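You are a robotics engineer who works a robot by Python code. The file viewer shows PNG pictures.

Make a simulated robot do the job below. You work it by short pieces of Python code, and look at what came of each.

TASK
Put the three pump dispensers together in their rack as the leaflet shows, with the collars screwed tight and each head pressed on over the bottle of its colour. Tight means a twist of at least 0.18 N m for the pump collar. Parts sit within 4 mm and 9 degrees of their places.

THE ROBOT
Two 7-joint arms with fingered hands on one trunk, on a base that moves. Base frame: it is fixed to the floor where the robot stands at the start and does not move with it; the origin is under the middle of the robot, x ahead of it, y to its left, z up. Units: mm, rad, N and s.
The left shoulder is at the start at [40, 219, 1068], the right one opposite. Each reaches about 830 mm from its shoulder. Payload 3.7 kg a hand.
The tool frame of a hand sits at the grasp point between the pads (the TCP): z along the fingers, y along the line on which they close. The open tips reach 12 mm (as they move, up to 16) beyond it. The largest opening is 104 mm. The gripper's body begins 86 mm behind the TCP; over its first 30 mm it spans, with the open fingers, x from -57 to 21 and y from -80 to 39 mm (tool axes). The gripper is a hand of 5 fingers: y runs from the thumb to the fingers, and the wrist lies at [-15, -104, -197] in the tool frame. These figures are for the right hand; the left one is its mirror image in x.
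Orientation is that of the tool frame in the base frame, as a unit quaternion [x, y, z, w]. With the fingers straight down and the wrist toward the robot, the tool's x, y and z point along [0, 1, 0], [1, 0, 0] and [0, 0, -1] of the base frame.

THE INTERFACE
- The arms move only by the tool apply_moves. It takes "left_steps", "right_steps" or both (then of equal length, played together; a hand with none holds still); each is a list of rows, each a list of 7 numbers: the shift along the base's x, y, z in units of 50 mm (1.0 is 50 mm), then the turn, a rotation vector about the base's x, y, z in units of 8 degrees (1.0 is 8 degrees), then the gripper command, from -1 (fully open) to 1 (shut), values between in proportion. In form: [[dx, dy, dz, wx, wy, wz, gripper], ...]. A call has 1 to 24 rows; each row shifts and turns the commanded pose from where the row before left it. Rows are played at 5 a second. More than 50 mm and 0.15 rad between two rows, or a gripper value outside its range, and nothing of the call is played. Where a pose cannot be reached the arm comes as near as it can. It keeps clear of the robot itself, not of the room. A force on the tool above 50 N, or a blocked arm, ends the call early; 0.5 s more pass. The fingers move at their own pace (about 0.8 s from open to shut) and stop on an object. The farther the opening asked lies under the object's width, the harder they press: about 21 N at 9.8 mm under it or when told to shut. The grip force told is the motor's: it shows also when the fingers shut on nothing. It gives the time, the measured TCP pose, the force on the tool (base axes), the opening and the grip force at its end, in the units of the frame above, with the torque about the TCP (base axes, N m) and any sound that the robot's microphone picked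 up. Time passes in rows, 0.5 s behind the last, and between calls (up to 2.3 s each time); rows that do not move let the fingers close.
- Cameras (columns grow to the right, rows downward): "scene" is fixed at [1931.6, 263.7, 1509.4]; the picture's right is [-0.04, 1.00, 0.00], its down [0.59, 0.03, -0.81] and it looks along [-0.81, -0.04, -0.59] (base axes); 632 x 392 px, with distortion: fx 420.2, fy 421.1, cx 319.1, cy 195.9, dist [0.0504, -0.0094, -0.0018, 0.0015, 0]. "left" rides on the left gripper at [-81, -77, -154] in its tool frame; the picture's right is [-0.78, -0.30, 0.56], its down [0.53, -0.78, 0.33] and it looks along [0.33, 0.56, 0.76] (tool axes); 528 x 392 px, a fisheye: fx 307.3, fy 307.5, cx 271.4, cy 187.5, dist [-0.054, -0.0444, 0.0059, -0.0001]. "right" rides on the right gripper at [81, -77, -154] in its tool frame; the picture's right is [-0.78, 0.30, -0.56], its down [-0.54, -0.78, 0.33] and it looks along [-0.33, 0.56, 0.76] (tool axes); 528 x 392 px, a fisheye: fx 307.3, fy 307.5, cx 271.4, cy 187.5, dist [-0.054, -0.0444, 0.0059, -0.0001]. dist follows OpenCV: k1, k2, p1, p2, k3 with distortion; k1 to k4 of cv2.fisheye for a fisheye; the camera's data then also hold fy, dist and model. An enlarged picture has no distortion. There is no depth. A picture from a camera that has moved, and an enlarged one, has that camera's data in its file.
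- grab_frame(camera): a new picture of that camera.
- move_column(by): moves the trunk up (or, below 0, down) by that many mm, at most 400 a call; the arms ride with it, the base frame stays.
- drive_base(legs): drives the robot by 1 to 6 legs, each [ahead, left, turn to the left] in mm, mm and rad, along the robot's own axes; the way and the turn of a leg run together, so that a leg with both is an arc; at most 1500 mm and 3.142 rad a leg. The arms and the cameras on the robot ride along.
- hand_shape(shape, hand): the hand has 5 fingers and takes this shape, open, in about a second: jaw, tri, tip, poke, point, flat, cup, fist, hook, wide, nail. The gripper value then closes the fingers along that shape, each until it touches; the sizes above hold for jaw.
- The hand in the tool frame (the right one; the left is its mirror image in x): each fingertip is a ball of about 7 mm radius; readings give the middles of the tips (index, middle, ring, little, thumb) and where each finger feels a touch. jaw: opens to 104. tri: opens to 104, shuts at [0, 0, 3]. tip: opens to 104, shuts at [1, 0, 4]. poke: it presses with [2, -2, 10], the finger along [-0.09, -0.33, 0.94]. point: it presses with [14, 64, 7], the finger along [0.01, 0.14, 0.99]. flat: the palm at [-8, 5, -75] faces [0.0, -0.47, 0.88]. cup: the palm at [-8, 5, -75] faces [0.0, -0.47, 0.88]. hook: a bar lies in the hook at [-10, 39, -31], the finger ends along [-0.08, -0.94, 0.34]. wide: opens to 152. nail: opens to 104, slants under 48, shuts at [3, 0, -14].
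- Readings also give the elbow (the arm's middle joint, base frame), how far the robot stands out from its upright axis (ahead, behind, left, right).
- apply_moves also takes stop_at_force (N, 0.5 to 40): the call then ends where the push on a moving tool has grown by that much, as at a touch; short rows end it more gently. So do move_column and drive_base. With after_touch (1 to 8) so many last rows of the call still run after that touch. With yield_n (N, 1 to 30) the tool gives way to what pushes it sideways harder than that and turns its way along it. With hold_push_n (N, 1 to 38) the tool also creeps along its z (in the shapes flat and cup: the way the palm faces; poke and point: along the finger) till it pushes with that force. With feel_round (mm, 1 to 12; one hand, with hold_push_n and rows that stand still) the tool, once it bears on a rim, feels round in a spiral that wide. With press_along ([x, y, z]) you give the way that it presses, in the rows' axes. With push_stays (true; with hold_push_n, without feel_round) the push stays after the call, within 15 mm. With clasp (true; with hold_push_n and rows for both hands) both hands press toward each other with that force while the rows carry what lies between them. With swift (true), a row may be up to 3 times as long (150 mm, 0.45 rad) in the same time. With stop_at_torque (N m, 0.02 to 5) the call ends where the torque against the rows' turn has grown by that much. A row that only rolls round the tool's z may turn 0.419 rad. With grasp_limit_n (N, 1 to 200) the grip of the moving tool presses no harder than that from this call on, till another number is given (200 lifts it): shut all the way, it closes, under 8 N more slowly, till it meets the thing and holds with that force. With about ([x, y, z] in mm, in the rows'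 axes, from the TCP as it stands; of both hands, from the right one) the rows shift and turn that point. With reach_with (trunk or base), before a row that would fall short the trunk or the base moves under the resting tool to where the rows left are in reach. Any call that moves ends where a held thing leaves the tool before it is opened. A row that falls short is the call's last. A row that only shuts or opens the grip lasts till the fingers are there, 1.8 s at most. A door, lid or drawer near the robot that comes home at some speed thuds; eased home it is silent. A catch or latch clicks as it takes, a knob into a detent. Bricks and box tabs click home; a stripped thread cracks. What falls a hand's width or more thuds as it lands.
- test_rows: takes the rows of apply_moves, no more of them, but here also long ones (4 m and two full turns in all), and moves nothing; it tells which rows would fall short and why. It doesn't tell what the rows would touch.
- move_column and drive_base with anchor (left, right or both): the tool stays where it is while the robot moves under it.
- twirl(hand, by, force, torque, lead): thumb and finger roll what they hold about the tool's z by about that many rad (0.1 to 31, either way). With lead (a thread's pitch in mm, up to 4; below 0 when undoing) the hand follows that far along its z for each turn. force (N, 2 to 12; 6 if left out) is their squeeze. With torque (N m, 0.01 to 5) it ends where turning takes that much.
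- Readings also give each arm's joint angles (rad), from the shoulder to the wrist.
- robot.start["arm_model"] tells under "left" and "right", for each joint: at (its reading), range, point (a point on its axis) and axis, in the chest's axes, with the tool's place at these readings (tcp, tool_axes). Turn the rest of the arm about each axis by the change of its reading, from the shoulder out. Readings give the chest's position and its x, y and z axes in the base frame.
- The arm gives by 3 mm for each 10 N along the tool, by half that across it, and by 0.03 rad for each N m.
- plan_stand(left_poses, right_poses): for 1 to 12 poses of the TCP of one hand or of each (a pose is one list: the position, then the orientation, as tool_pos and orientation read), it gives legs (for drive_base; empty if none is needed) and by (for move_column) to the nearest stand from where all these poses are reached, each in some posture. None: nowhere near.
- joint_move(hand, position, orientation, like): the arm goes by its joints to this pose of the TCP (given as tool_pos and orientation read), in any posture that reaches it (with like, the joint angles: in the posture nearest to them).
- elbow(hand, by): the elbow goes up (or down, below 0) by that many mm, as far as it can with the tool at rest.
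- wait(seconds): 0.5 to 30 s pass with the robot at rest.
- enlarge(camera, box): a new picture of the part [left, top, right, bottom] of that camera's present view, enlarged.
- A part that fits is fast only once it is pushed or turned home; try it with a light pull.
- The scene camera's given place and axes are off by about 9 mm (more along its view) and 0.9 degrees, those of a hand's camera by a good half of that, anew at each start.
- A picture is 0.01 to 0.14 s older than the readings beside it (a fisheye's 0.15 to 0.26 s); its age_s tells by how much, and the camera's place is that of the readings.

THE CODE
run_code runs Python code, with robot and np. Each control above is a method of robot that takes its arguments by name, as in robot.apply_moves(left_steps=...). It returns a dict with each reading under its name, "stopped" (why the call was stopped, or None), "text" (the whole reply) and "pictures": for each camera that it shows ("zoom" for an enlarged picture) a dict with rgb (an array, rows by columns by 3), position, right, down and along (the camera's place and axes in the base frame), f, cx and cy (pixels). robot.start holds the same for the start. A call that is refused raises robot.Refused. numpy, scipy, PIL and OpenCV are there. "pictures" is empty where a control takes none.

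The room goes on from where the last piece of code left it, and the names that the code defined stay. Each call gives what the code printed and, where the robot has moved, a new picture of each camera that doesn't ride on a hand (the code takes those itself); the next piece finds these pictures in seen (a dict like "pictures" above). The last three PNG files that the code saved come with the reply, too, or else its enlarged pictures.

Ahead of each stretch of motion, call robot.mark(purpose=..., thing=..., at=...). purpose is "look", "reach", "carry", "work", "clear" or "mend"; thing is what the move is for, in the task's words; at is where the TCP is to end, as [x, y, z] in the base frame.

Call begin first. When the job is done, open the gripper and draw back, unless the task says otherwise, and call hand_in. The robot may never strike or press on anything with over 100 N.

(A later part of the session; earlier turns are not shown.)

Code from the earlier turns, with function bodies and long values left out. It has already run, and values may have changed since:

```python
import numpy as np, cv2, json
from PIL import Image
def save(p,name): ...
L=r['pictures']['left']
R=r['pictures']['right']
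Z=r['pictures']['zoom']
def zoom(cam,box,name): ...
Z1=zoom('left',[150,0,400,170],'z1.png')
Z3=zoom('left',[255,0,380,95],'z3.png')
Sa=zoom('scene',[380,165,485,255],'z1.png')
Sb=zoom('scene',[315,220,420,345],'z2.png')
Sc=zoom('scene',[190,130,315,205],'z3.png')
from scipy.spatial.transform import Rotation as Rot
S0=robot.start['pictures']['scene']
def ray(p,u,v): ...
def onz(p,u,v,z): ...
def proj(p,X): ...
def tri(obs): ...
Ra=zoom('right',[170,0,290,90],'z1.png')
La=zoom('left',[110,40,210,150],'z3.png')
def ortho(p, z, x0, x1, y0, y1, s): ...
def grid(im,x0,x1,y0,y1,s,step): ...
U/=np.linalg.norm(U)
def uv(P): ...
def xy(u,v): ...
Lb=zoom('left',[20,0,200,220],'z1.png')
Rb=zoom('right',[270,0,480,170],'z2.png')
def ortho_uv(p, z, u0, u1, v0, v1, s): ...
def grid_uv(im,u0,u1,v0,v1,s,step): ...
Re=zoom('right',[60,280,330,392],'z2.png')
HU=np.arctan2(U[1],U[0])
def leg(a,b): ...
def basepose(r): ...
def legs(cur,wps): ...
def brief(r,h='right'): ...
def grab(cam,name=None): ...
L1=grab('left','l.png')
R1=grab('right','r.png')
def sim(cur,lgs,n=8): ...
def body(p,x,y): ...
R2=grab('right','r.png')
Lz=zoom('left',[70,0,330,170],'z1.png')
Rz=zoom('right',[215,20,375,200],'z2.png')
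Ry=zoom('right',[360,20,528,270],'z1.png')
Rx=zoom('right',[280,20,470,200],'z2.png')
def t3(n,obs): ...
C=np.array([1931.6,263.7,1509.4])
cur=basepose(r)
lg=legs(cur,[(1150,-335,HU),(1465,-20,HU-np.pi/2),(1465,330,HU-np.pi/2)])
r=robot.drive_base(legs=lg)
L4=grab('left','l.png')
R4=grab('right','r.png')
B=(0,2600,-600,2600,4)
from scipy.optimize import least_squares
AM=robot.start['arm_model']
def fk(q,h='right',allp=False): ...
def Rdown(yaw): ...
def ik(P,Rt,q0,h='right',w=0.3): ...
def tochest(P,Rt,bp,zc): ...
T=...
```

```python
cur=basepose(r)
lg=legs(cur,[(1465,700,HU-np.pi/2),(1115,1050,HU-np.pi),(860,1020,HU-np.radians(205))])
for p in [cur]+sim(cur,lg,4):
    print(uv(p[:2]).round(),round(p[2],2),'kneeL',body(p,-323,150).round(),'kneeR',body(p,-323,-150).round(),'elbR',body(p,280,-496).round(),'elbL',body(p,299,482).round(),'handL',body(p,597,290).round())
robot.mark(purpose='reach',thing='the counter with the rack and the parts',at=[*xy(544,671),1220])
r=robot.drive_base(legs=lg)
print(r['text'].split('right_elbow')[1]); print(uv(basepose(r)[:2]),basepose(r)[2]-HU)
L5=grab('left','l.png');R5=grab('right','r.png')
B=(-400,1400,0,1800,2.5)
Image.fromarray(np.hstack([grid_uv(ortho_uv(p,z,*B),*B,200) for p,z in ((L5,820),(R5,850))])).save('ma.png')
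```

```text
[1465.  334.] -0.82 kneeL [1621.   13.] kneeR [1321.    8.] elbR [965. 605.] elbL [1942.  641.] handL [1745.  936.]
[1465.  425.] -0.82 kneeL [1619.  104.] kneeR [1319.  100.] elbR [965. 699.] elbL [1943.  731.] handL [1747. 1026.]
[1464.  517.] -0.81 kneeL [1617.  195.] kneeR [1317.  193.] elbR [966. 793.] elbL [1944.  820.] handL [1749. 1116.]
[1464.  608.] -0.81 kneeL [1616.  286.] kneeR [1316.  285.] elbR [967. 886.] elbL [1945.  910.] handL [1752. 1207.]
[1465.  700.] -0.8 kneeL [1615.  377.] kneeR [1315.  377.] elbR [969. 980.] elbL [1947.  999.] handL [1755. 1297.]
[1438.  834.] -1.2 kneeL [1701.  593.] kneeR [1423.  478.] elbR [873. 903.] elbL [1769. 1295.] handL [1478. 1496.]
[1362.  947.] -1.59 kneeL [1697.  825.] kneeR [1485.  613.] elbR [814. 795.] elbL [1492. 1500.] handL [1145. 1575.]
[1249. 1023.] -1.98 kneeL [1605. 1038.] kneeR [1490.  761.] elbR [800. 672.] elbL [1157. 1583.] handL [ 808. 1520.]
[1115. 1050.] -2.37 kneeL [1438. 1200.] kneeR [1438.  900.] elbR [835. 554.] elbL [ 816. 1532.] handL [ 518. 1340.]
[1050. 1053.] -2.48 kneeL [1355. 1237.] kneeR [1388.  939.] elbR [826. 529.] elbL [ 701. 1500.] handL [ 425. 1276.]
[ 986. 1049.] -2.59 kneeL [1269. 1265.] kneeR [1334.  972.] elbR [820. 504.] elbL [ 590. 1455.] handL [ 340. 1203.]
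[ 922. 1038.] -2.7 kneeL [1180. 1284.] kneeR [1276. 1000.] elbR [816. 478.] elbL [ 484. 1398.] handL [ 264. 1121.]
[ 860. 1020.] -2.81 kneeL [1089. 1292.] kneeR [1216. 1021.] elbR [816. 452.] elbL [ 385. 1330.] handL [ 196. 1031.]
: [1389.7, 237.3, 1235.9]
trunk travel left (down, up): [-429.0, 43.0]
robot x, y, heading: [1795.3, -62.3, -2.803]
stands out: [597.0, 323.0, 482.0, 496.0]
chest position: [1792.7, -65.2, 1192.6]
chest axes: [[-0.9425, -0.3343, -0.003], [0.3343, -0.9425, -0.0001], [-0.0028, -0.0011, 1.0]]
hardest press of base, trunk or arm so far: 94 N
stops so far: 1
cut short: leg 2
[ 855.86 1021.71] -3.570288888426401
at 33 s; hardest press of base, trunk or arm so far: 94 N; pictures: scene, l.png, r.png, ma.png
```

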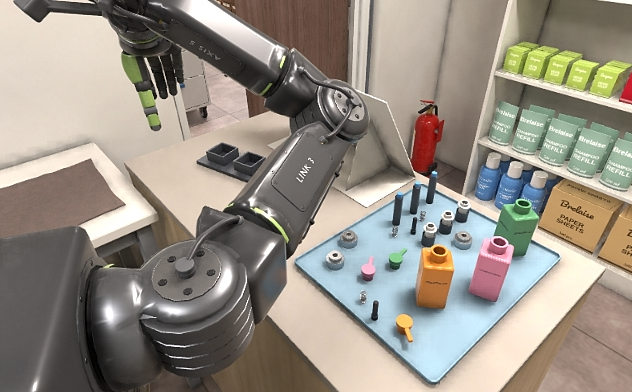

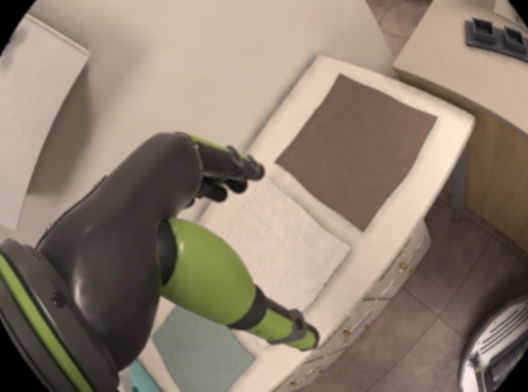

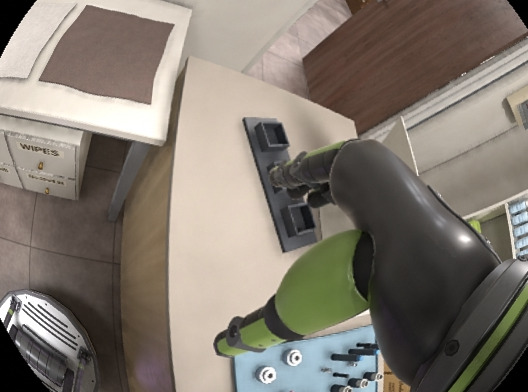

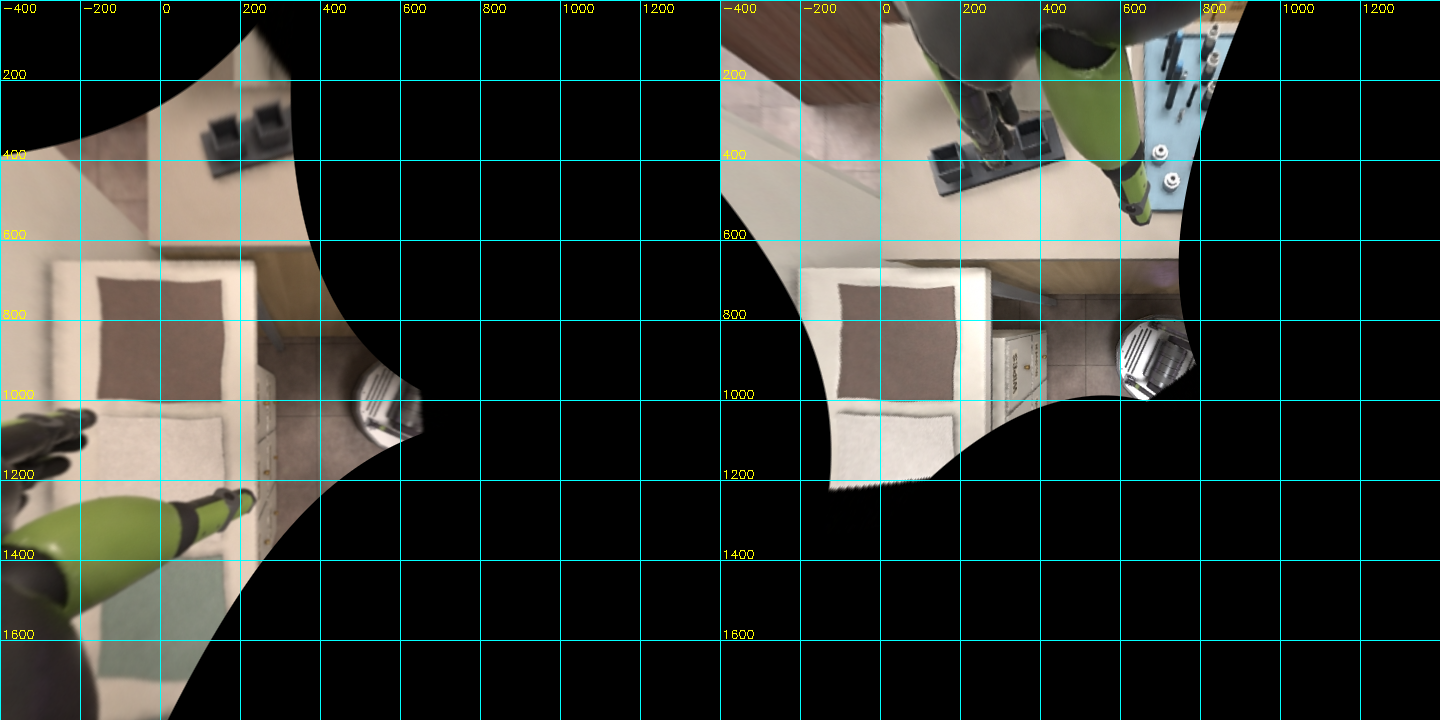

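```python
t3('counter a',[(L5,393,66),(R5,189,57)])
t3('table corner',[(L5,475,117),(R5,166,143)])
t3('table corner wall',[(L5,320,55),(R5,191,9)])
t3('towel',[(L5,437,117),(R5,151,103)])
print('floor edge',uv(onz(R5,121,300,0)),uv(onz(R5,120,220,0)),'leg',uv(onz(R5,109,220,0)),'drawer',uv(onz(R5,76,198,0)))
Lw=zoom('left',[0,0,220,250],'z1.png')
Rw=zoom('right',[0,0,200,140],'z2.png')
Rt5=zoom('right',[225,310,400,392],'z3.png')
Rk5=robot.enlarge(camera='right',box=[225,105,335,260])['pictures']['zoom']
```

```text
counter a [  7. 642.] 856 [6.7, 6.7]
table corner [237. 652.] 809 [7.1, 7.1]
table corner wall [-247.  664.] 828 [6.5, 6.5]
towel [158. 707.] 826 [4.8, 4.8]
floor edge [576.95 642.91] [213.76 661.68] leg [222.5  715.46] drawer [149.57 894.87]
at 33 s; hardest press of base, trunk or arm so far: 94 N; pictures: z1.png, z2.png, z3.png
```

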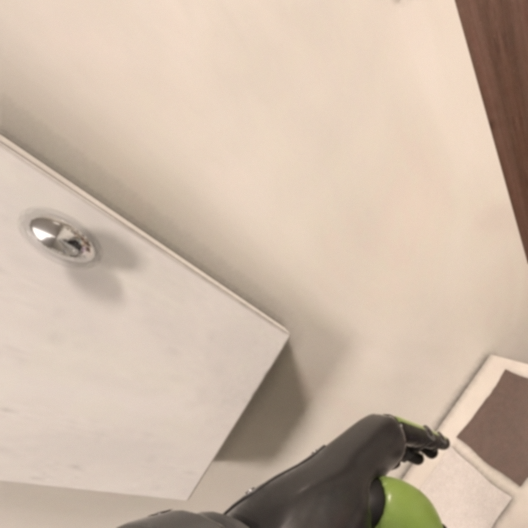

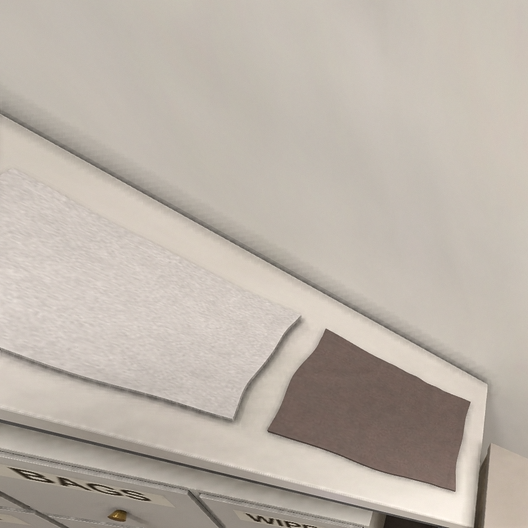

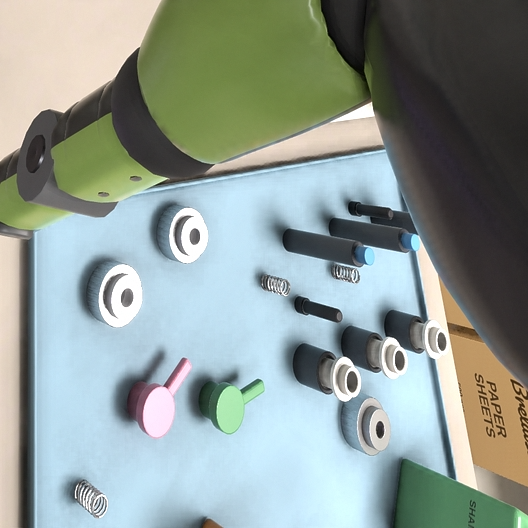

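```python
def onu(p,a,b,u):
    o,d=ray(p,a,b); t=(u-uv(o)[0])/(d[:2]@U); P=o+t*d; return np.r_[uv(P),P[2]].round()
for u in (-280,-200,-120,-40):
    print(u,onu(Lw,289,333,u),onu(Lw,188,499,u),onu(Lw,0,135,u),'shadow',onu(Lw,308,405,u))
print('cam',uv(Lw['position']),Lw['position'][2])
cur=basepose(r)
for tgt in [(575,940,HU-np.radians(222))]:
  lg=legs(cur,[tgt])
  for p in [cur]+sim(cur,lg,4):
    print(uv(p[:2]).round(),round(p[2],2),'kneeR',body(p,-323,-150).round(),'elbR',body(p,280,-496).round(),'elbL',body(p,299,482).round(),'handL',body(p,597,290).round(),'handR',body(p,510,-183).round())
```

```text
-280 [-280. 1029. 1342.] [-280. 1503. 1338.] [-280. 1024. 1641.] shadow [-280. 1161. 1236.]
-200 [-200. 1024. 1350.] [-200. 1441. 1347.] [-200. 1020. 1613.] shadow [-200. 1141. 1257.]
-120 [-120. 1020. 1358.] [-120. 1380. 1356.] [-120. 1017. 1585.] shadow [-120. 1121. 1278.]
-40 [ -40. 1016. 1367.] [ -40. 1318. 1364.] [ -40. 1013. 1557.] shadow [ -40. 1101. 1299.]
cam [381.88 994.44] 1410.4
[ 856. 1022.] -2.8 kneeR [1212. 1020.] elbR [807. 454.] elbL [ 384. 1336.] handL [ 192. 1037.] handR [468. 643.]
[ 784. 1009.] -2.88 kneeR [1139. 1034.] elbR [778. 440.] elbL [ 289. 1287.] handL [121. 974.] handR [426. 603.]
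[712. 992.] -2.96 kneeR [1065. 1043.] elbR [750. 423.] elbL [ 198. 1230.] handL [ 54. 906.] handR [386. 559.]
[643. 968.] -3.03 kneeR [ 990. 1047.] elbR [724. 405.] elbL [ 112. 1167.] handL [ -7. 833.] handR [351. 512.]
[575. 940.] -3.11 kneeR [ 915. 1045.] elbR [699. 384.] elbL [  30. 1098.] handL [-63. 756.] handR [318. 463.]
at 33 s; hardest press of base, trunk or arm so far: 94 N; pictures: none, as the robot has not moved
```

```python
lg=legs(cur,[(595,938,HU-np.radians(218))])
for p in sim(cur,lg,4): print(uv(p[:2]).round(),round(p[2],2))
robot.mark(purpose='reach',thing='the counter with the rack and the parts',at=[*xy(366,527),1220])
r=robot.drive_base(legs=lg)
print(r['text']); print(uv(basepose(r)[:2]),basepose(r)[2]-HU)
L6=grab('left','l.png');R6=grab('right','r.png')
```

```text
[ 789. 1007.] -2.86
[723. 988.] -2.92
[658. 965.] -2.98
[595. 938.] -3.04
time: 35.4
left_tool_pos: [1060.0, -490.5, 1254.9]
left_orientation: [0.744, -0.668, 0.0, -0.002]
left_contact_force: [0.3, -0.1, 0.1]
left_moment: [0.02, -0.01, 0.0]
left_finger_gap: 103.9
left_gripper_force: 0.1
left_shape: jaw
left_fingertips: [[-6.1, 57.6, 2.7], [10.9, 59.8, 4.0], [27.7, 59.9, 0.2], [43.0, 57.5, -18.4], [0.1, -58.7, 2.6]]
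left_joint angles: [1.625, 0.656, -0.681, 1.58, 1.063, -2.019, 0.599]
left_elbow: [1295.8, -616.0, 1220.3]
right_tool_pos: [1100.3, -51.2, 1221.3]
right_orientation: [0.745, -0.667, -0.002, -0.001]
right_contact_force: [0.4, -0.4, -0.2]
right_moment: [0.0, 0.02, 0.01]
right_finger_gap: 103.5
right_gripper_force: 0.0
right_shape: jaw
right_fingertips: [[5.8, 57.5, 2.6], [-11.1, 58.7, 3.7], [-28.7, 58.8, 1.0], [-43.3, 56.8, -18.7], [-0.1, -59.7, 2.5]]
right_joint angles: [1.696, 0.735, -0.869, 1.995, -1.812, 2.012, -2.08]
right_elbow: [1225.8, 205.3, 1235.4]
trunk travel left (down, up): [-429.0, 43.0]
robot x, y, heading: [1553.3, -184.4, -3.04]
stands out: [597.0, 323.0, 482.0, 496.0]
chest position: [1547.1, -185.7, 1190.8]
chest axes: [[-0.9944, -0.1052, -0.0031], [0.1052, -0.9945, -0.0002], [-0.003, -0.0005, 1.0]]
hardest press of base, trunk or arm so far: 94 N
stops so far: 1
[596.91 941.61] -3.807288888426401
at 35 s; hardest press of base, trunk or arm so far: 94 N; pictures: scene, l.png, r.png
```

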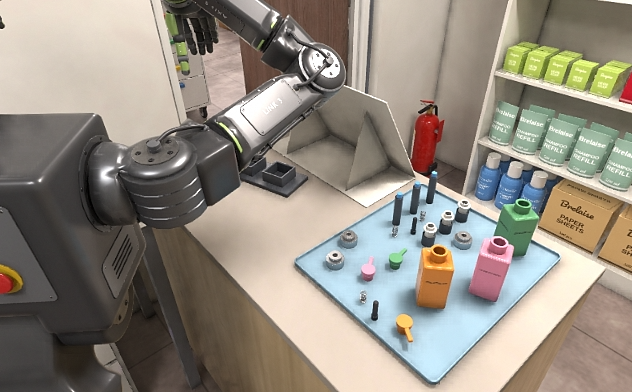

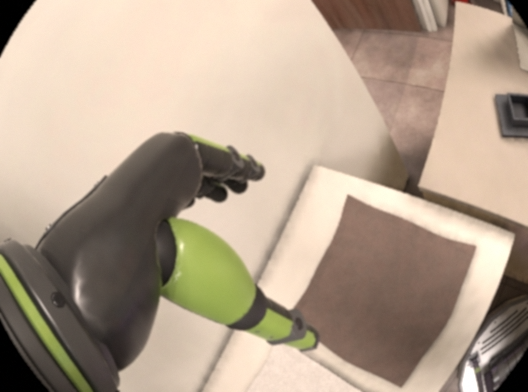

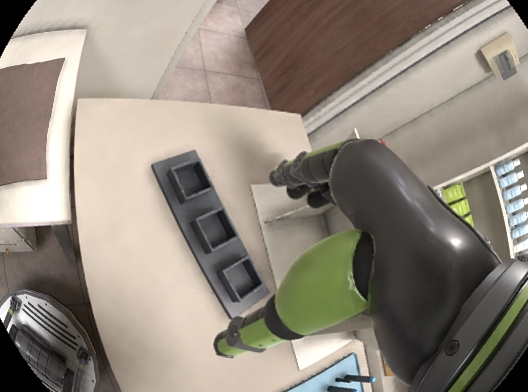

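```python
def axes(p): return np.stack([p['right'],p['down'],p['along']],1).astype(float)
def tag(p,cam,parent,key):
    p['cam']=cam; p['par']=axes(parent); p['key']=key; return p
for p in (R,Ra,Rb,Re): tag(p,'right',R,'R0')
for p in (R2,Rz): tag(p,'right',R2,'R2')
tag(R1,'right',R1,'R1')
for p in (R5,Rt5,Rk5): tag(p,'right',R5,'R5')
tag(R6,'right',R6,'R6')
for p in (L,La,Z1,Z3): tag(p,'left',L,'L0')
tag(L5,'left',L5,'L5');tag(L6,'left',L6,'L6');tag(L1,'left',L1,'L1')
for p in (S0,Z,Sa,Sb,Sc): tag(p,'scene',S0,'S')
def shot(cam,box,name=None):
    rr=robot.grab_frame(camera=cam); par=rr['pictures'][cam]
    p=robot.enlarge(camera=cam,box=[int(round(b)) for b in box])['pictures']['zoom']
    tag(p,cam,par,'S' if cam=='scene' else cam[0]+str(np.round(par['position'],1)))
    if name: save(p,name)
    return p
Rk6=shot('right',[135,145,290,320]); Rk6['key']='R6'
Lk6=shot('left',[470,70,528,150]); Lk6['key']='L6'
def big(p,name,k=2): Image.fromarray(cv2.resize(p['rgb'],None,fx=k,fy=k,interpolation=cv2.INTER_CUBIC)).save(name)
big(Rk6,'z1.png');big(Rk5,'z2.png');big(Lk6,'z3.png')
Rq=Rot.from_quat(r['right_orientation']).as_matrix()
print(Rq.T@(R6['position']-r['right_tool_pos']),np.round(Rq.T@axes(R6),4).tolist())
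print({k:v for k,v in Rk6.items() if k not in('rgb','par')})
print(robot.grab_frame(camera='right')['text'])
```

```text
[  80.65  -78.04 -154.14] [[-0.7753, -0.5362, -0.3338], [0.2952, -0.7747, 0.5591], [-0.5584, 0.335, 0.7589]]
{'position': array([1187. , -123.4, 1375. ]), 'right': array([-0.38,  0.74,  0.56]), 'down': array([ 0.71,  0.62, -0.33]), 'along': array([-0.59,  0.27, -0.76]), 'f': 791.9, 'cx': 448.0, 'cy': 119.9, 'age_s': 0.249, 'cam': 'right', 'key': 'R6'}
taken
at 35 s; hardest press of base, trunk or arm so far: 94 N; pictures: z1.png, z2.png, z3.png
```

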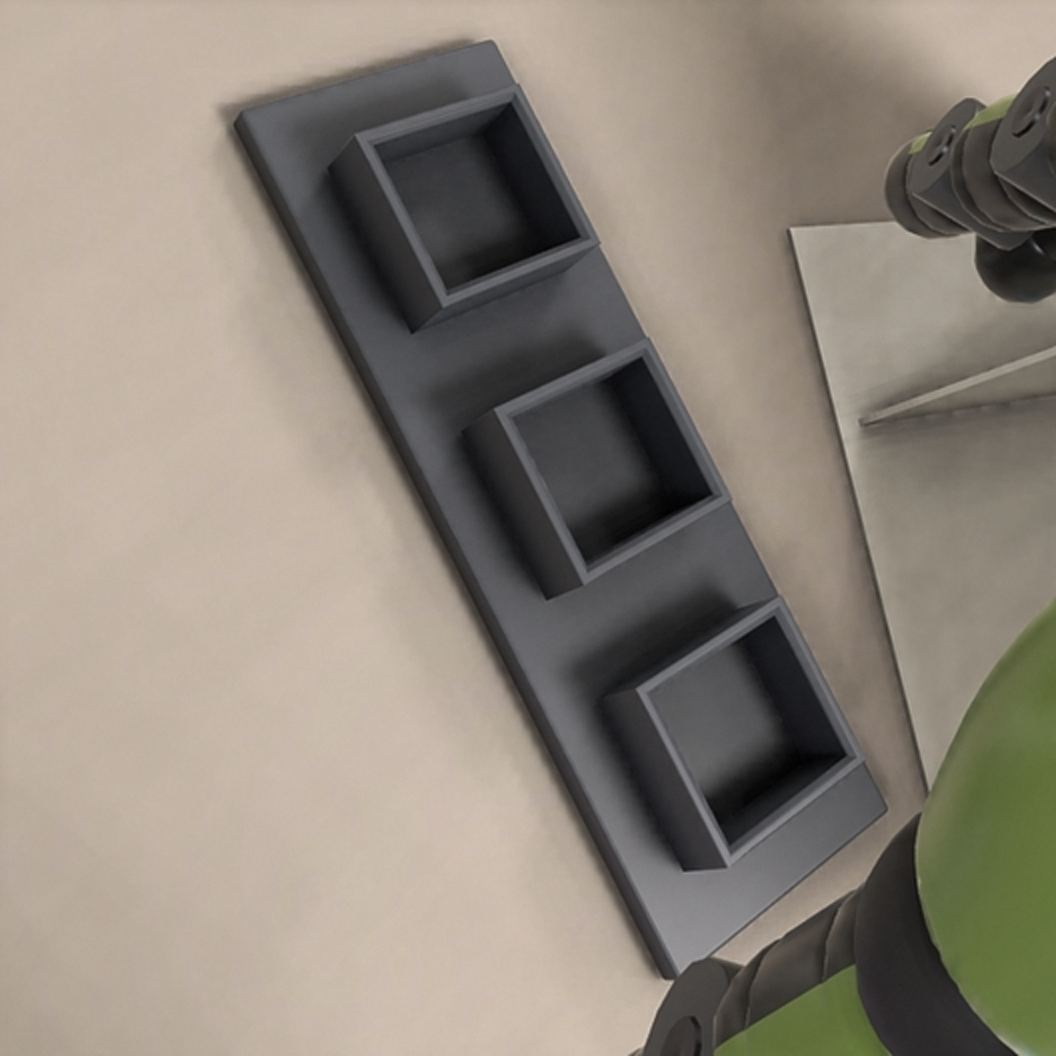

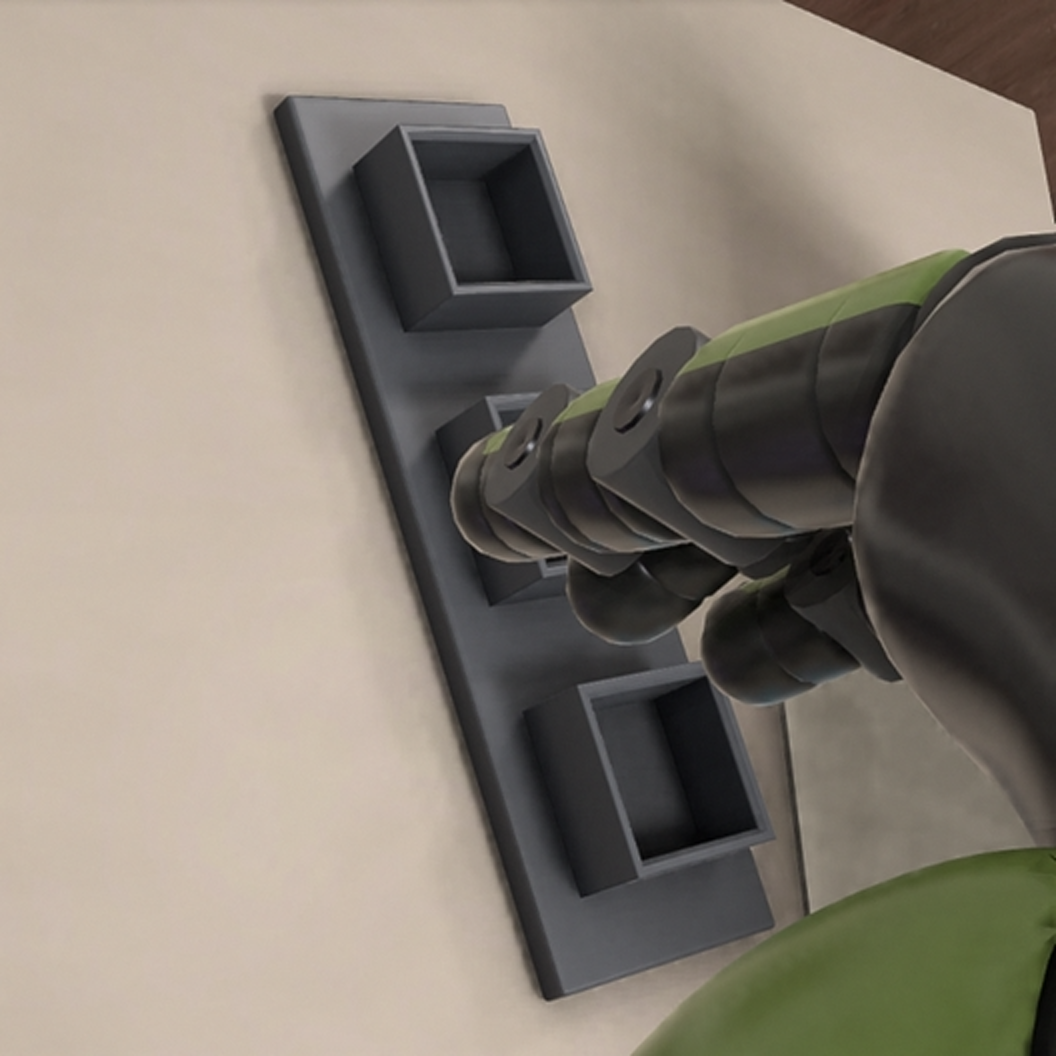

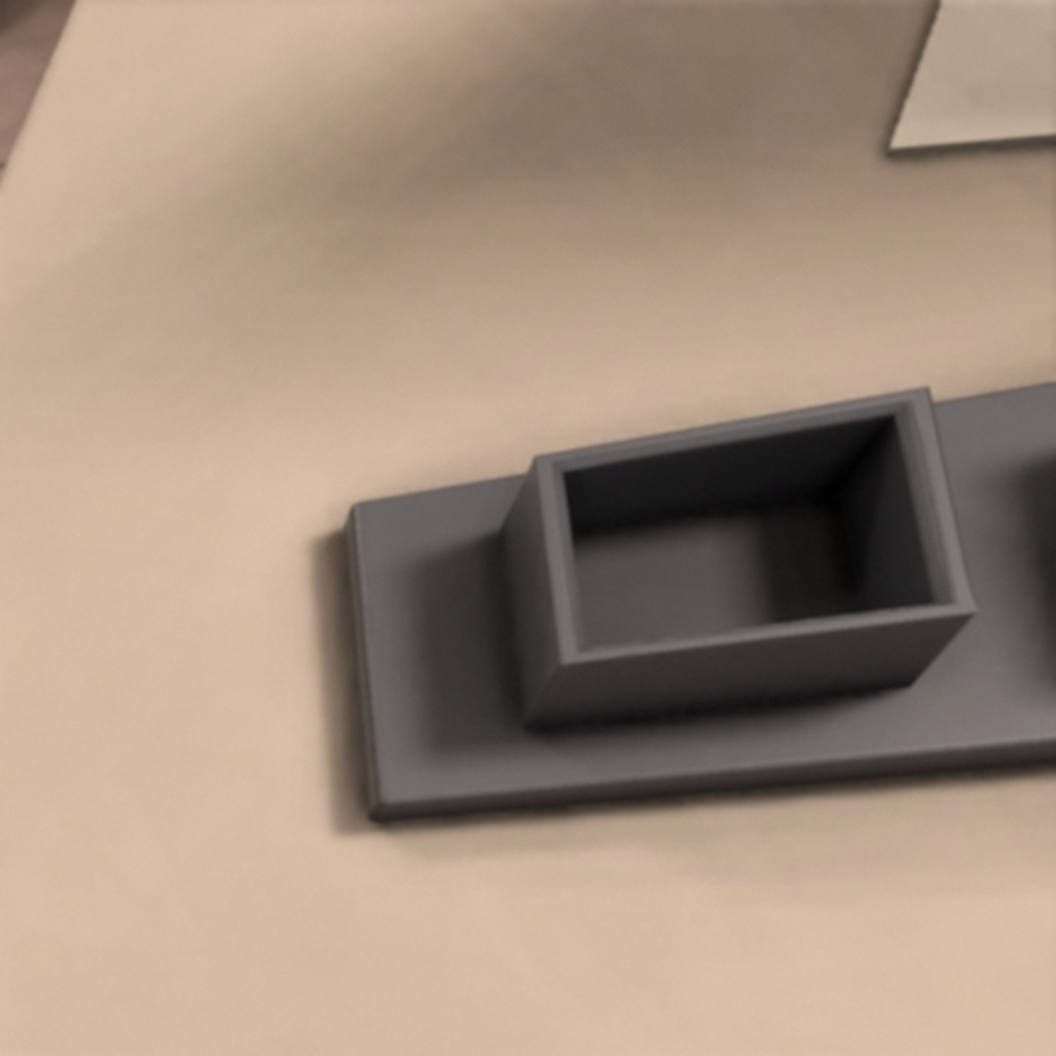

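```python
OBS=[]   # (picture, point name, u, v, sigma px)
def add(p,d,k=1,s=0.8):
    for n,(a,b) in d.items(): OBS.append((p,n,(a+0.5)/k-0.5,(b+0.5)/k-0.5,s))
add(Rk6,{'rO--':(356,134),'rO-+':(516,84),'rO++':(599,243),'rO+-':(443,308),'rP--':(495,408),'rP-+':(647,337),'rP++':(731,500),'rP+-':(583,584),'rG--':(636,688),'rG-+':(779,596),'rG++':(864,761),'rG+-':(727,867),'bO--':(329,170),'bO+-':(413,332),'bG+-':(683,870),'bP+-':(547,599)},2)
add(Rk5,{'rO--':(399,125),'rO-+':(540,129),'rO++':(592,289),'rO+-':(454,293),'bO--':(354,168),'bO+-':(406,331),'rG--':(578,686),'rG++':(775,837),'rG+-':(640,877),'bG+-':(581,896),'bG--':(525,713),'rP--':(487,396)},2)
add(Lk6,{'rO-+':(535,457),'rO++':(929,387),'rO+-':(974,612),'rO--':(561,665),'bO--':(526,727),'bO+-':(911,685)},2,1.2)
add(Sc,{'rO-+':(160,66),'rO--':(81,113),'rO+-':(168,141),'rO++':(242,93),'rP-+':(293,111),'rP--':(216,161),'rP+-':(307,193),'rP++':(383,139),'rG-+':(436,159),'rG--':(362,212),'rG+-':(461,247),'rG++':(532,190)},1,1.2)
add(Ra,{'rO-+':(343,319),'rO--':(425,307),'rO+-':(363,209),'rO++':(276,212),'rP-+':(232,150),'rP--':(325,149),'rP+-':(262,48),'rP++':(167,40)},1,1.2)
add(Rt5,{'cA':(194,237),'cB':(127,297),'cC':(382,431),'hP':(157,413),'hG':(231,409),'w3':(352,382),'w2':(399,359),'w1':(441,342),'t3':(369,257),'t2':(414,242)},1,1.2)
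add(Sa,{'t3':(175,122),'t2':(252,76),'t1':(325,34),'w3':(309,262),'w2':(384,208),'w1':(454,160),'cC':(451,301)},1,1.5)
add(Sb,{'cA':(258,43),'cB':(215,108),'hP':(319,154),'hG':(404,115),'hO':(430,311),'nO':(539,94)},1,1.5)
add(Rz,{'w1':(183,37),'w2':(227,69),'t1':(201,63)},1,1.5)
add(La,{'w1':(346,367),'w2':(380,294),'t1':(372,336),'nG':(186,295),'nP':(240,147)},1,1.5)
add(Z,{'nG':(474,74),'nP':(434,137),'nO':(333,152)},1,1.2)
CAL={'left':np.zeros(6),'right':np.zeros(6),'scene':np.zeros(6)}; VIEW={}
def corr(p,cal=None,view=None):
    d=CAL[p['cam']] if cal is None else cal
    if view is None: view=VIEW.get(p['key'],np.zeros(6))
    d=d+view; A=axes(p); uu,_,vv=np.linalg.svd(A); A=uu@vv
    A2=A@Rot.from_rotvec(d[3:]).as_matrix()
    q=dict(p); q['position']=np.array(p['position'])+A@d[:3]; q['right'],q['down'],q['along']=A2.T
    return q
RK=np.array([925.,5,np.radians(60),900,868,101,31.5])  # x,y,yaw,ztop,zbot,pitch,half
def rackpt(n,rk):
    a=np.array([np.cos(rk[2]),np.sin(rk[2])]);b=np.array([-a[1],a[0]])
    i={'O':-1,'P':0,'G':1}[n[1]]; sg=lambda c:{'+':1,'-':-1,'0':0}[c]
    return np.r_[rk[:2]+a*(i*rk[5]+sg(n[2])*rk[6])+b*sg(n[3])*rk[6],rk[3] if n[0]=='r' else rk[4]]
PT={}; ZG={'c':885.,'h':885.,'w':920.,'t':958.,'n':995.}
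isr=lambda n: len(n)==4 and n[0] in 'rb' and n[2] in '+-0'
EXTRA=[]  # functions (cal,pts,zg)->residuals
def bundle(verbose=True):
    global RK
    names=sorted({o[1] for o in OBS if not isr(o[1])}); keys=sorted({o[0]['key'] for o in OBS if o[0]['cam']!='scene'})
    for n in names:
        if n not in PT:
            o=[o for o in OBS if o[1]==n][0]; PT[n]=onz(corr(o[0]),o[2],o[3],ZG[n[0]])[:2]
    zk=sorted(ZG); cams=['left','right','scene']
    x0=np.r_[np.concatenate([CAL[c] for c in cams]),RK,[ZG[k] for k in zk],np.concatenate([PT[n][:2] for n in names]),np.concatenate([VIEW.get(k,np.zeros(6)) for k in keys])]
    pics={}
    for o in OBS: pics.setdefault(id(o[0]),[]).append(o)
    def un(x):
        cal={c:x[6*i:6*i+6] for i,c in enumerate(cams)}; rk=x[18:25]; i=25
        zg=dict(zip(zk,x[i:i+len(zk)])); i+=len(zk)
        pt={n:np.r_[x[i+2*j:i+2*j+2],zg[n[0]]] for j,n in enumerate(names)}; i+=2*len(names)
        vw={k:x[i+6*j:i+6*j+6] for j,k in enumerate(keys)}
        return cal,rk,zg,pt,vw
    def f(x,rep=False):
        cal,rk,zg,pt,vw=un(x); res=[]
        for os_ in pics.values():
            p=os_[0][0]; q=corr(p,cal[p['cam']],vw.get(p['key'],np.zeros(6)))
            X=np.array([rackpt(o[1],rk) if isr(o[1]) else pt[o[1]] for o in os_])
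            e=(proj(q,X)-np.array([[o[2],o[3]] for o in os_]))/np.array([[o[4]] for o in os_]); res.append(e.ravel())
            if rep: print(p['key'],'rms',np.sqrt((e**2).mean()).round(2),[(o[1],ee.round(1).tolist()) for o,ee in zip(os_,e) if np.abs(ee).max()>2.2],'view',(vw.get(p['key'],np.zeros(6))*[1,1,1,1e3,1e3,1e3]).round(1))
        for c in cams: res.append(cal[c]/(np.r_[6,6,9,.01,.01,.01] if c=='scene' else np.r_[3.5,3.5,3.5,.006,.006,.006]))
        for k in keys: res.append(vw[k]/np.r_[.8,.8,.8,.002,.002,.002])
        res.append(np.array([(zg[k]-ZG[k])/100 for k in zk]))
        for g in EXTRA: res.append(np.ravel(g(cal,pt,zg)))
        return np.concatenate(res)
    s=least_squares(f,x0,x_scale='jac',loss='soft_l1',f_scale=2.)
    cal,rk,zg,pt,vw=un(s.x); CAL.update(cal); RK=rk.copy(); ZG.update(zg); PT.update(pt); VIEW.update(vw)
    if verbose:
        f(s.x,True); sd=np.sqrt(np.diag(np.linalg.inv(s.jac.T@s.jac)))
        for i,c in enumerate(cams): print(c,CAL[c]*[1,1,1,1e3,1e3,1e3],'+-',sd[6*i:6*i+6]*[1,1,1,1e3,1e3,1e3])
        print('rack',RK,np.degrees(RK[2]),'+-',sd[18:25]); print({k:round(v,1) for k,v in ZG.items()})
bundle()
for n,p in PT.items(): print(n,p,uv(p))
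```

```text
R6 rms 0.51 [] view [-0.   0.1 -0.  -0.4  0.2  0.6]
R5 rms 0.45 [] view [ 0.2 -0.   0.1 -0.1  0.5 -1.2]
L6 rms 0.32 [] view [-0.1 -0.   0.   0.  -0.5 -0. ]
S rms 0.71 [] view [0. 0. 0. 0. 0. 0.]
R0 rms 0.95 [('rP-+', [2.9, -1.5])] view [ 0.1  0.1  0.1 -0.4 -0.6  0.4]
R5 rms 0.33 [] view [ 0.2 -0.   0.1 -0.1  0.5 -1.2]
S rms 0.27 [] view [0. 0. 0. 0. 0. 0.]
S rms 0.28 [] view [0. 0. 0. 0. 0. 0.]
R2 rms 0.33 [] view [ 0.  -0.2 -0.1  1.5  0.3  0.1]
L0 rms 0.35 [] view [ 0.1 -0.   0.  -0.1  0.6  0.5]
S rms 0.43 [] view [0. 0. 0. 0. 0. 0.]
left [-0.31 -1.1   1.21 -0.7   0.8   5.03] +- [2.49 2.44 2.53 3.77 2.89 3.64]
right [ 5.08 -1.87  0.93  5.16  3.5  -0.4 ] +- [2.57 2.01 2.38 2.46 3.11 2.8 ]
scene [ -1.14   8.43  -1.3   -4.35 -21.96   4.01] +- [3.9  4.58 4.1  3.51 3.14 2.94]
rack [951.     0.76   1.07 898.88 869.31 100.83  31.68] 61.207271410925394 +- [1.21 0.92 0.   3.33 3.41 0.37 0.13]
{'c': np.float64(886.6), 'h': np.float64(883.9), 'w': np.float64(909.6), 't': np.float64(947.1), 'n': np.float64(985.4)}
cA [1238.42  276.56  886.62] [690.24 391.22]
cB [1303.95  248.36  886.62] [717.84 457.01]
cC [1230.02  525.51  886.62] [857.02 206.2 ]
hG [1303.08  373.58  883.88] [804.14 366.28]
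hO [1459.14  374.43  883.88] [917.06 474.  ]
hP [1339.99  315.69  883.88] [790.52 433.57]
nG [1245.01  618.43  985.44] [932.31 149.72]
nO [1386.82  431.53  985.44] [904.64 382.7 ]
nP [1359.8   540.77  985.44] [961.03 285.3 ]
t1 [1079.73  477.53  947.1 ] [715.53 136.4 ]
t2 [1122.01  432.22  947.1 ] [714.52 198.37]
t3 [1165.87  387.83  947.1 ] [715.27 260.77]
w1 [1143.1   541.21  909.63] [805.35 134.56]
w2 [1185.67  496.18  909.63] [804.74 196.53]
w3 [1230.37  451.65  909.63] [805.99 259.61]
at 35 s; hardest press of base, trunk or arm so far: 94 N; pictures: none, as the robot has not moved
```

```python
Sg=shot('scene',[470,190,565,270]); So=shot('scene',[405,230,525,315])
big(Sg,'z1.png');big(So,'z2.png')
Ss=shot('scene',[380,165,475,250]); big(Ss,'z3.png')
```

```text
at 35 s; hardest press of base, trunk or arm so far: 94 N; pictures: z1.png, z2.png, z3.png
```

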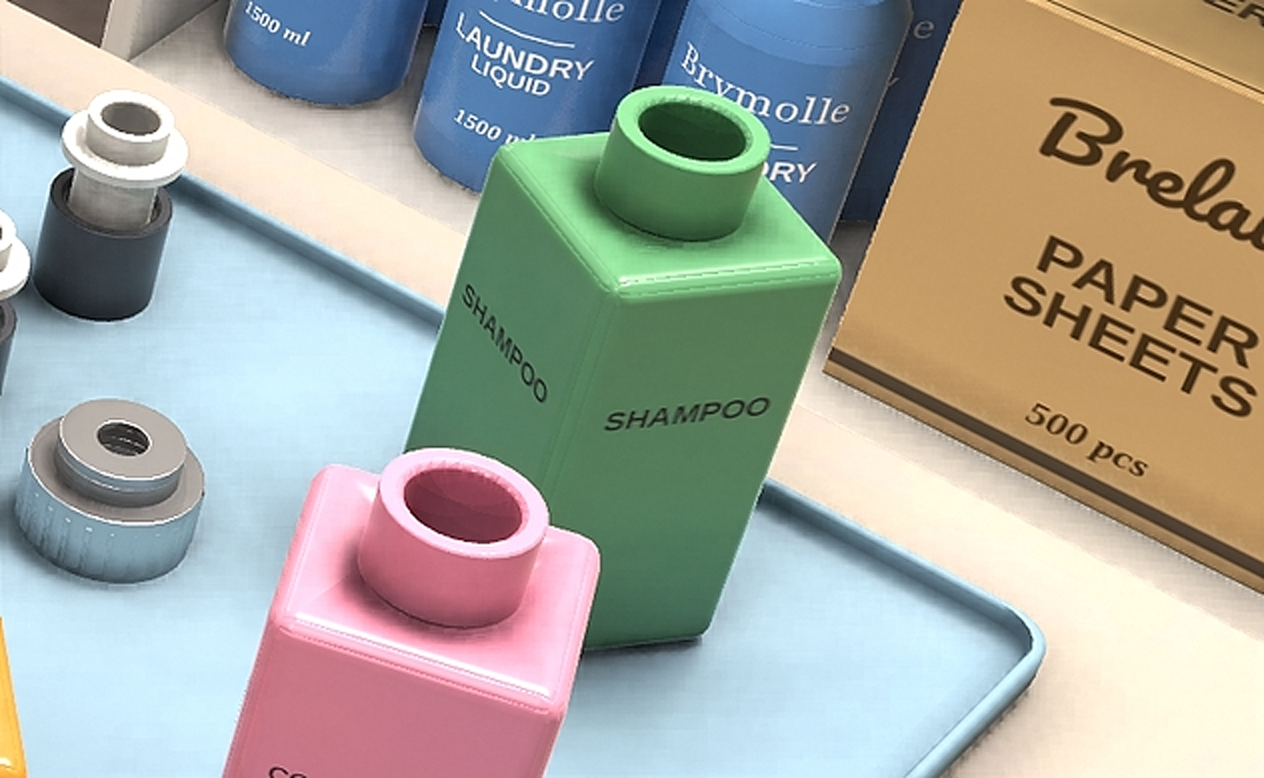

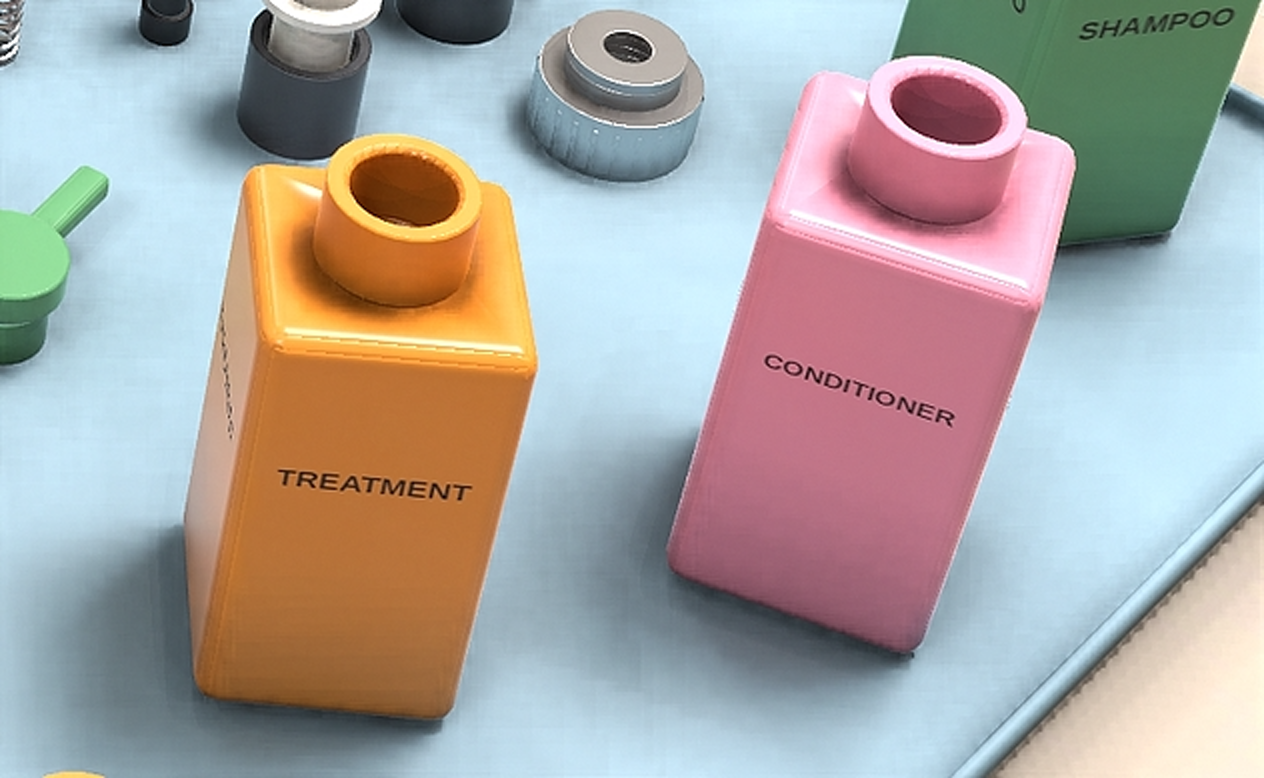

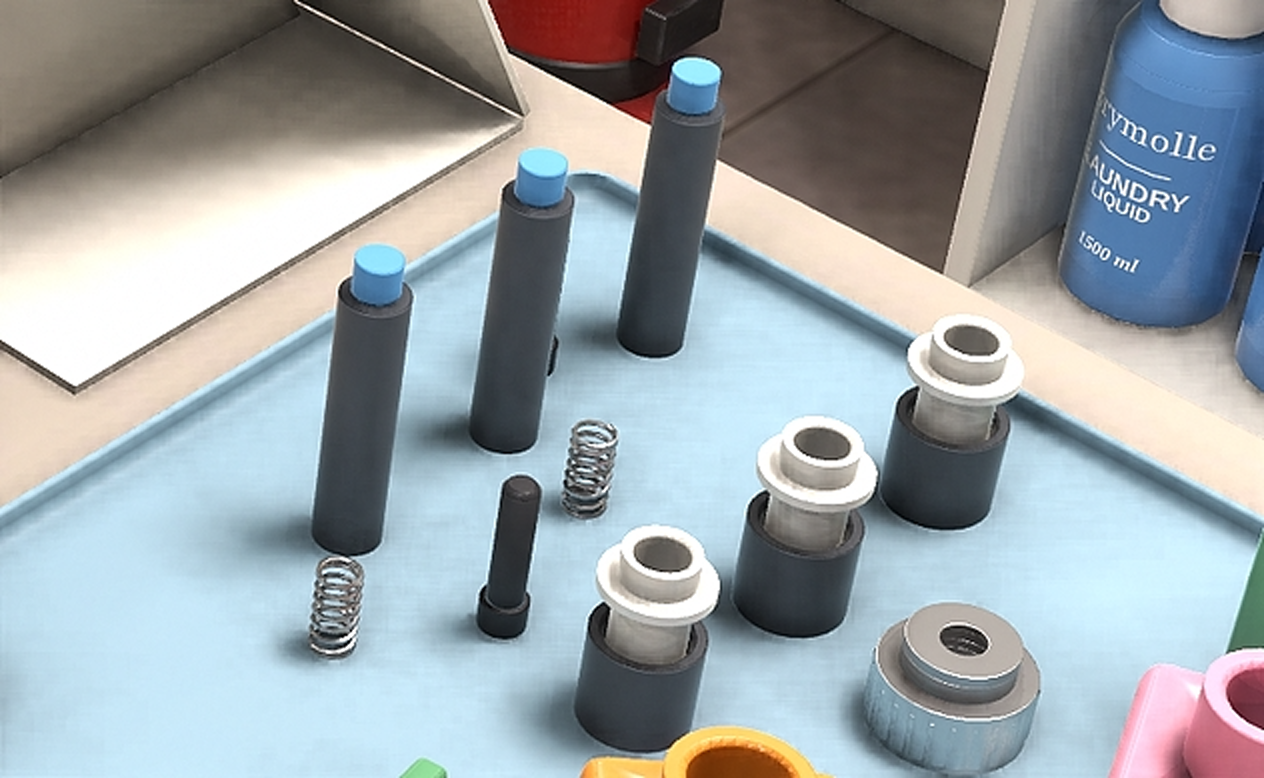

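```python
def px(a,b,k=2): return (a+0.5)/k-0.5,(b+0.5)/k-0.5
def W(p,a,b,z,k=2): return onz(corr(p),*px(a,b,k),z)
def zat(p,a,b,axy,k=2):
    o,d=ray(corr(p),*px(a,b,k)); t=((np.array(axy[:2])-o[:2])@d[:2])/(d[:2]@d[:2]); return (o+t*d)[2]
def dia(p,a1,a2,b,axy,k=2):
    z=zat(p,(a1+a2)/2,b,axy,k); return round(np.linalg.norm(W(p,a1,b,z,k)-W(p,a2,b,z,k)),1),round(z,1)
n=PT['nO']; print('neck out',dia(So,327,481,187,n),'in',dia(So,349,459,188,n),'base',dia(So,314,470,252,n))
zs=968
for nm,p,a,b in [('O',So,(275,352),(533,371)),('P',So,(770,220),(1037,309)),('G',Sg,(615,300),(838,277))]:
    A,Bp=W(p,*a,zs),W(p,*b,zs); d=Bp-A; print(nm,np.linalg.norm(d),np.degrees(np.arctan2(d[1],d[0])),(A+Bp)/2-PT['n'+nm])
for nm,p,a,b in [('O',So,(205,696),(445,717)),('P',So,(675,572),(912,654)),('G',Sg,(590,649),(698,638)),('Gtext',Sg,(606,431),(769,415)),('Otext',So,(279,484),(470,501)),('Ptext',So,(764,368),(954,426))]:
    z=930 if 'text' in nm else 858
    A,Bp=W(p,*a,z),W(p,*b,z); d=Bp-A; print(nm,np.linalg.norm(d),np.degrees(np.arctan2(d[1],d[0])),(A+Bp)/2-PT['n'+nm[0]])
w=PT['w3'];print('housing top',dia(Ss,621,701,553,w),'bore',dia(Ss,635,689,553,w),'flange',dia(Ss,597,719,578,w),'body',dia(Ss,607,690,640,w),'cup top',dia(Ss,587,707,636,w),'cup foot',dia(Ss,575,694,708,w))
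t=PT['t3'];print('tube head',dia(Ss,354,405,259,t),'holder top',dia(Ss,339,412,292,t),'foot',dia(Ss,312,383,532,t))
c=PT['cC'];print('collar top',dia(Ss,904,1022,640,c),'hole',dia(Ss,939,988,639,c),'shoulder',dia(Ss,871,1041,672,c),'foot',dia(Ss,864,1031,718,c))
for zf in (858,):
    s=W(Ss,502,620,zf);print('stem',s,'foot',dia(Ss,478,527,620,s),'piston top',dia(Ss,479,530,598,s),'top',dia(Ss,500,540,487,s))
    s=W(Ss,333,642,zf);print('spring',s,dia(Ss,309,357,642,s),dia(Ss,315,364,571,s))
```

```text
neck out (np.float64(29.2), np.float64(985.6)) in (np.float64(20.9), np.float64(985.3)) base (np.float64(30.0), np.float64(968.4))
O 47.33201581872464 86.62393961502126 [ 28.95  -1.56 -17.44]
P 49.575823545763264 63.466908427043684 [ 25.92 -11.34 -17.44]
G 47.48533581080896 101.07318617842127 [ 28.9    2.08 -17.44]
O 48.46112812926446 86.28767858983245 [  20.4     0.31 -127.44]
P 48.39305670842789 65.5517690124292 [  18.03   -7.27 -127.44]
G 24.829980024840097 100.35393428261646 [  16.78   17.62 -127.44]
Gtext 35.481738323273945 100.44154192641236 [ 26.35   5.12 -55.44]
Otext 36.168663013616204 85.69541197654756 [ 27.12  -1.16 -55.44]
Ptext 36.14700611046122 67.04039969097846 [ 24.62 -10.96 -55.44]
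housing top (np.float64(18.7), np.float64(910.1)) bore (np.float64(12.6), np.float64(910.2)) flange (np.float64(28.7), np.float64(902.5)) body (np.float64(19.8), np.float64(883.1)) cup top (np.float64(28.5), np.float64(884.2)) cup foot (np.float64(28.7), np.float64(861.0))
tube head (np.float64(12.4), np.float64(947.2)) holder top (np.float64(17.8), np.float64(937.2)) foot (np.float64(18.2), np.float64(860.5))
collar top (np.float64(27.9), np.float64(885.4)) hole (np.float64(11.6), np.float64(885.8)) shoulder (np.float64(40.4), np.float64(875.3)) foot (np.float64(40.1), np.float64(860.6))
stem [1195.77  424.17  858.  ] foot (np.float64(12.2), np.float64(858.0)) piston top (np.float64(12.7), np.float64(865.2)) top (np.float64(9.7), np.float64(901.0))
spring [1205.83  381.29  858.  ] (np.float64(11.9), np.float64(858.0)) (np.float64(12.0), np.float64(881.2))
at 35 s; hardest press of base, trunk or arm so far: 94 N; pictures: none, as the robot has not moved
```

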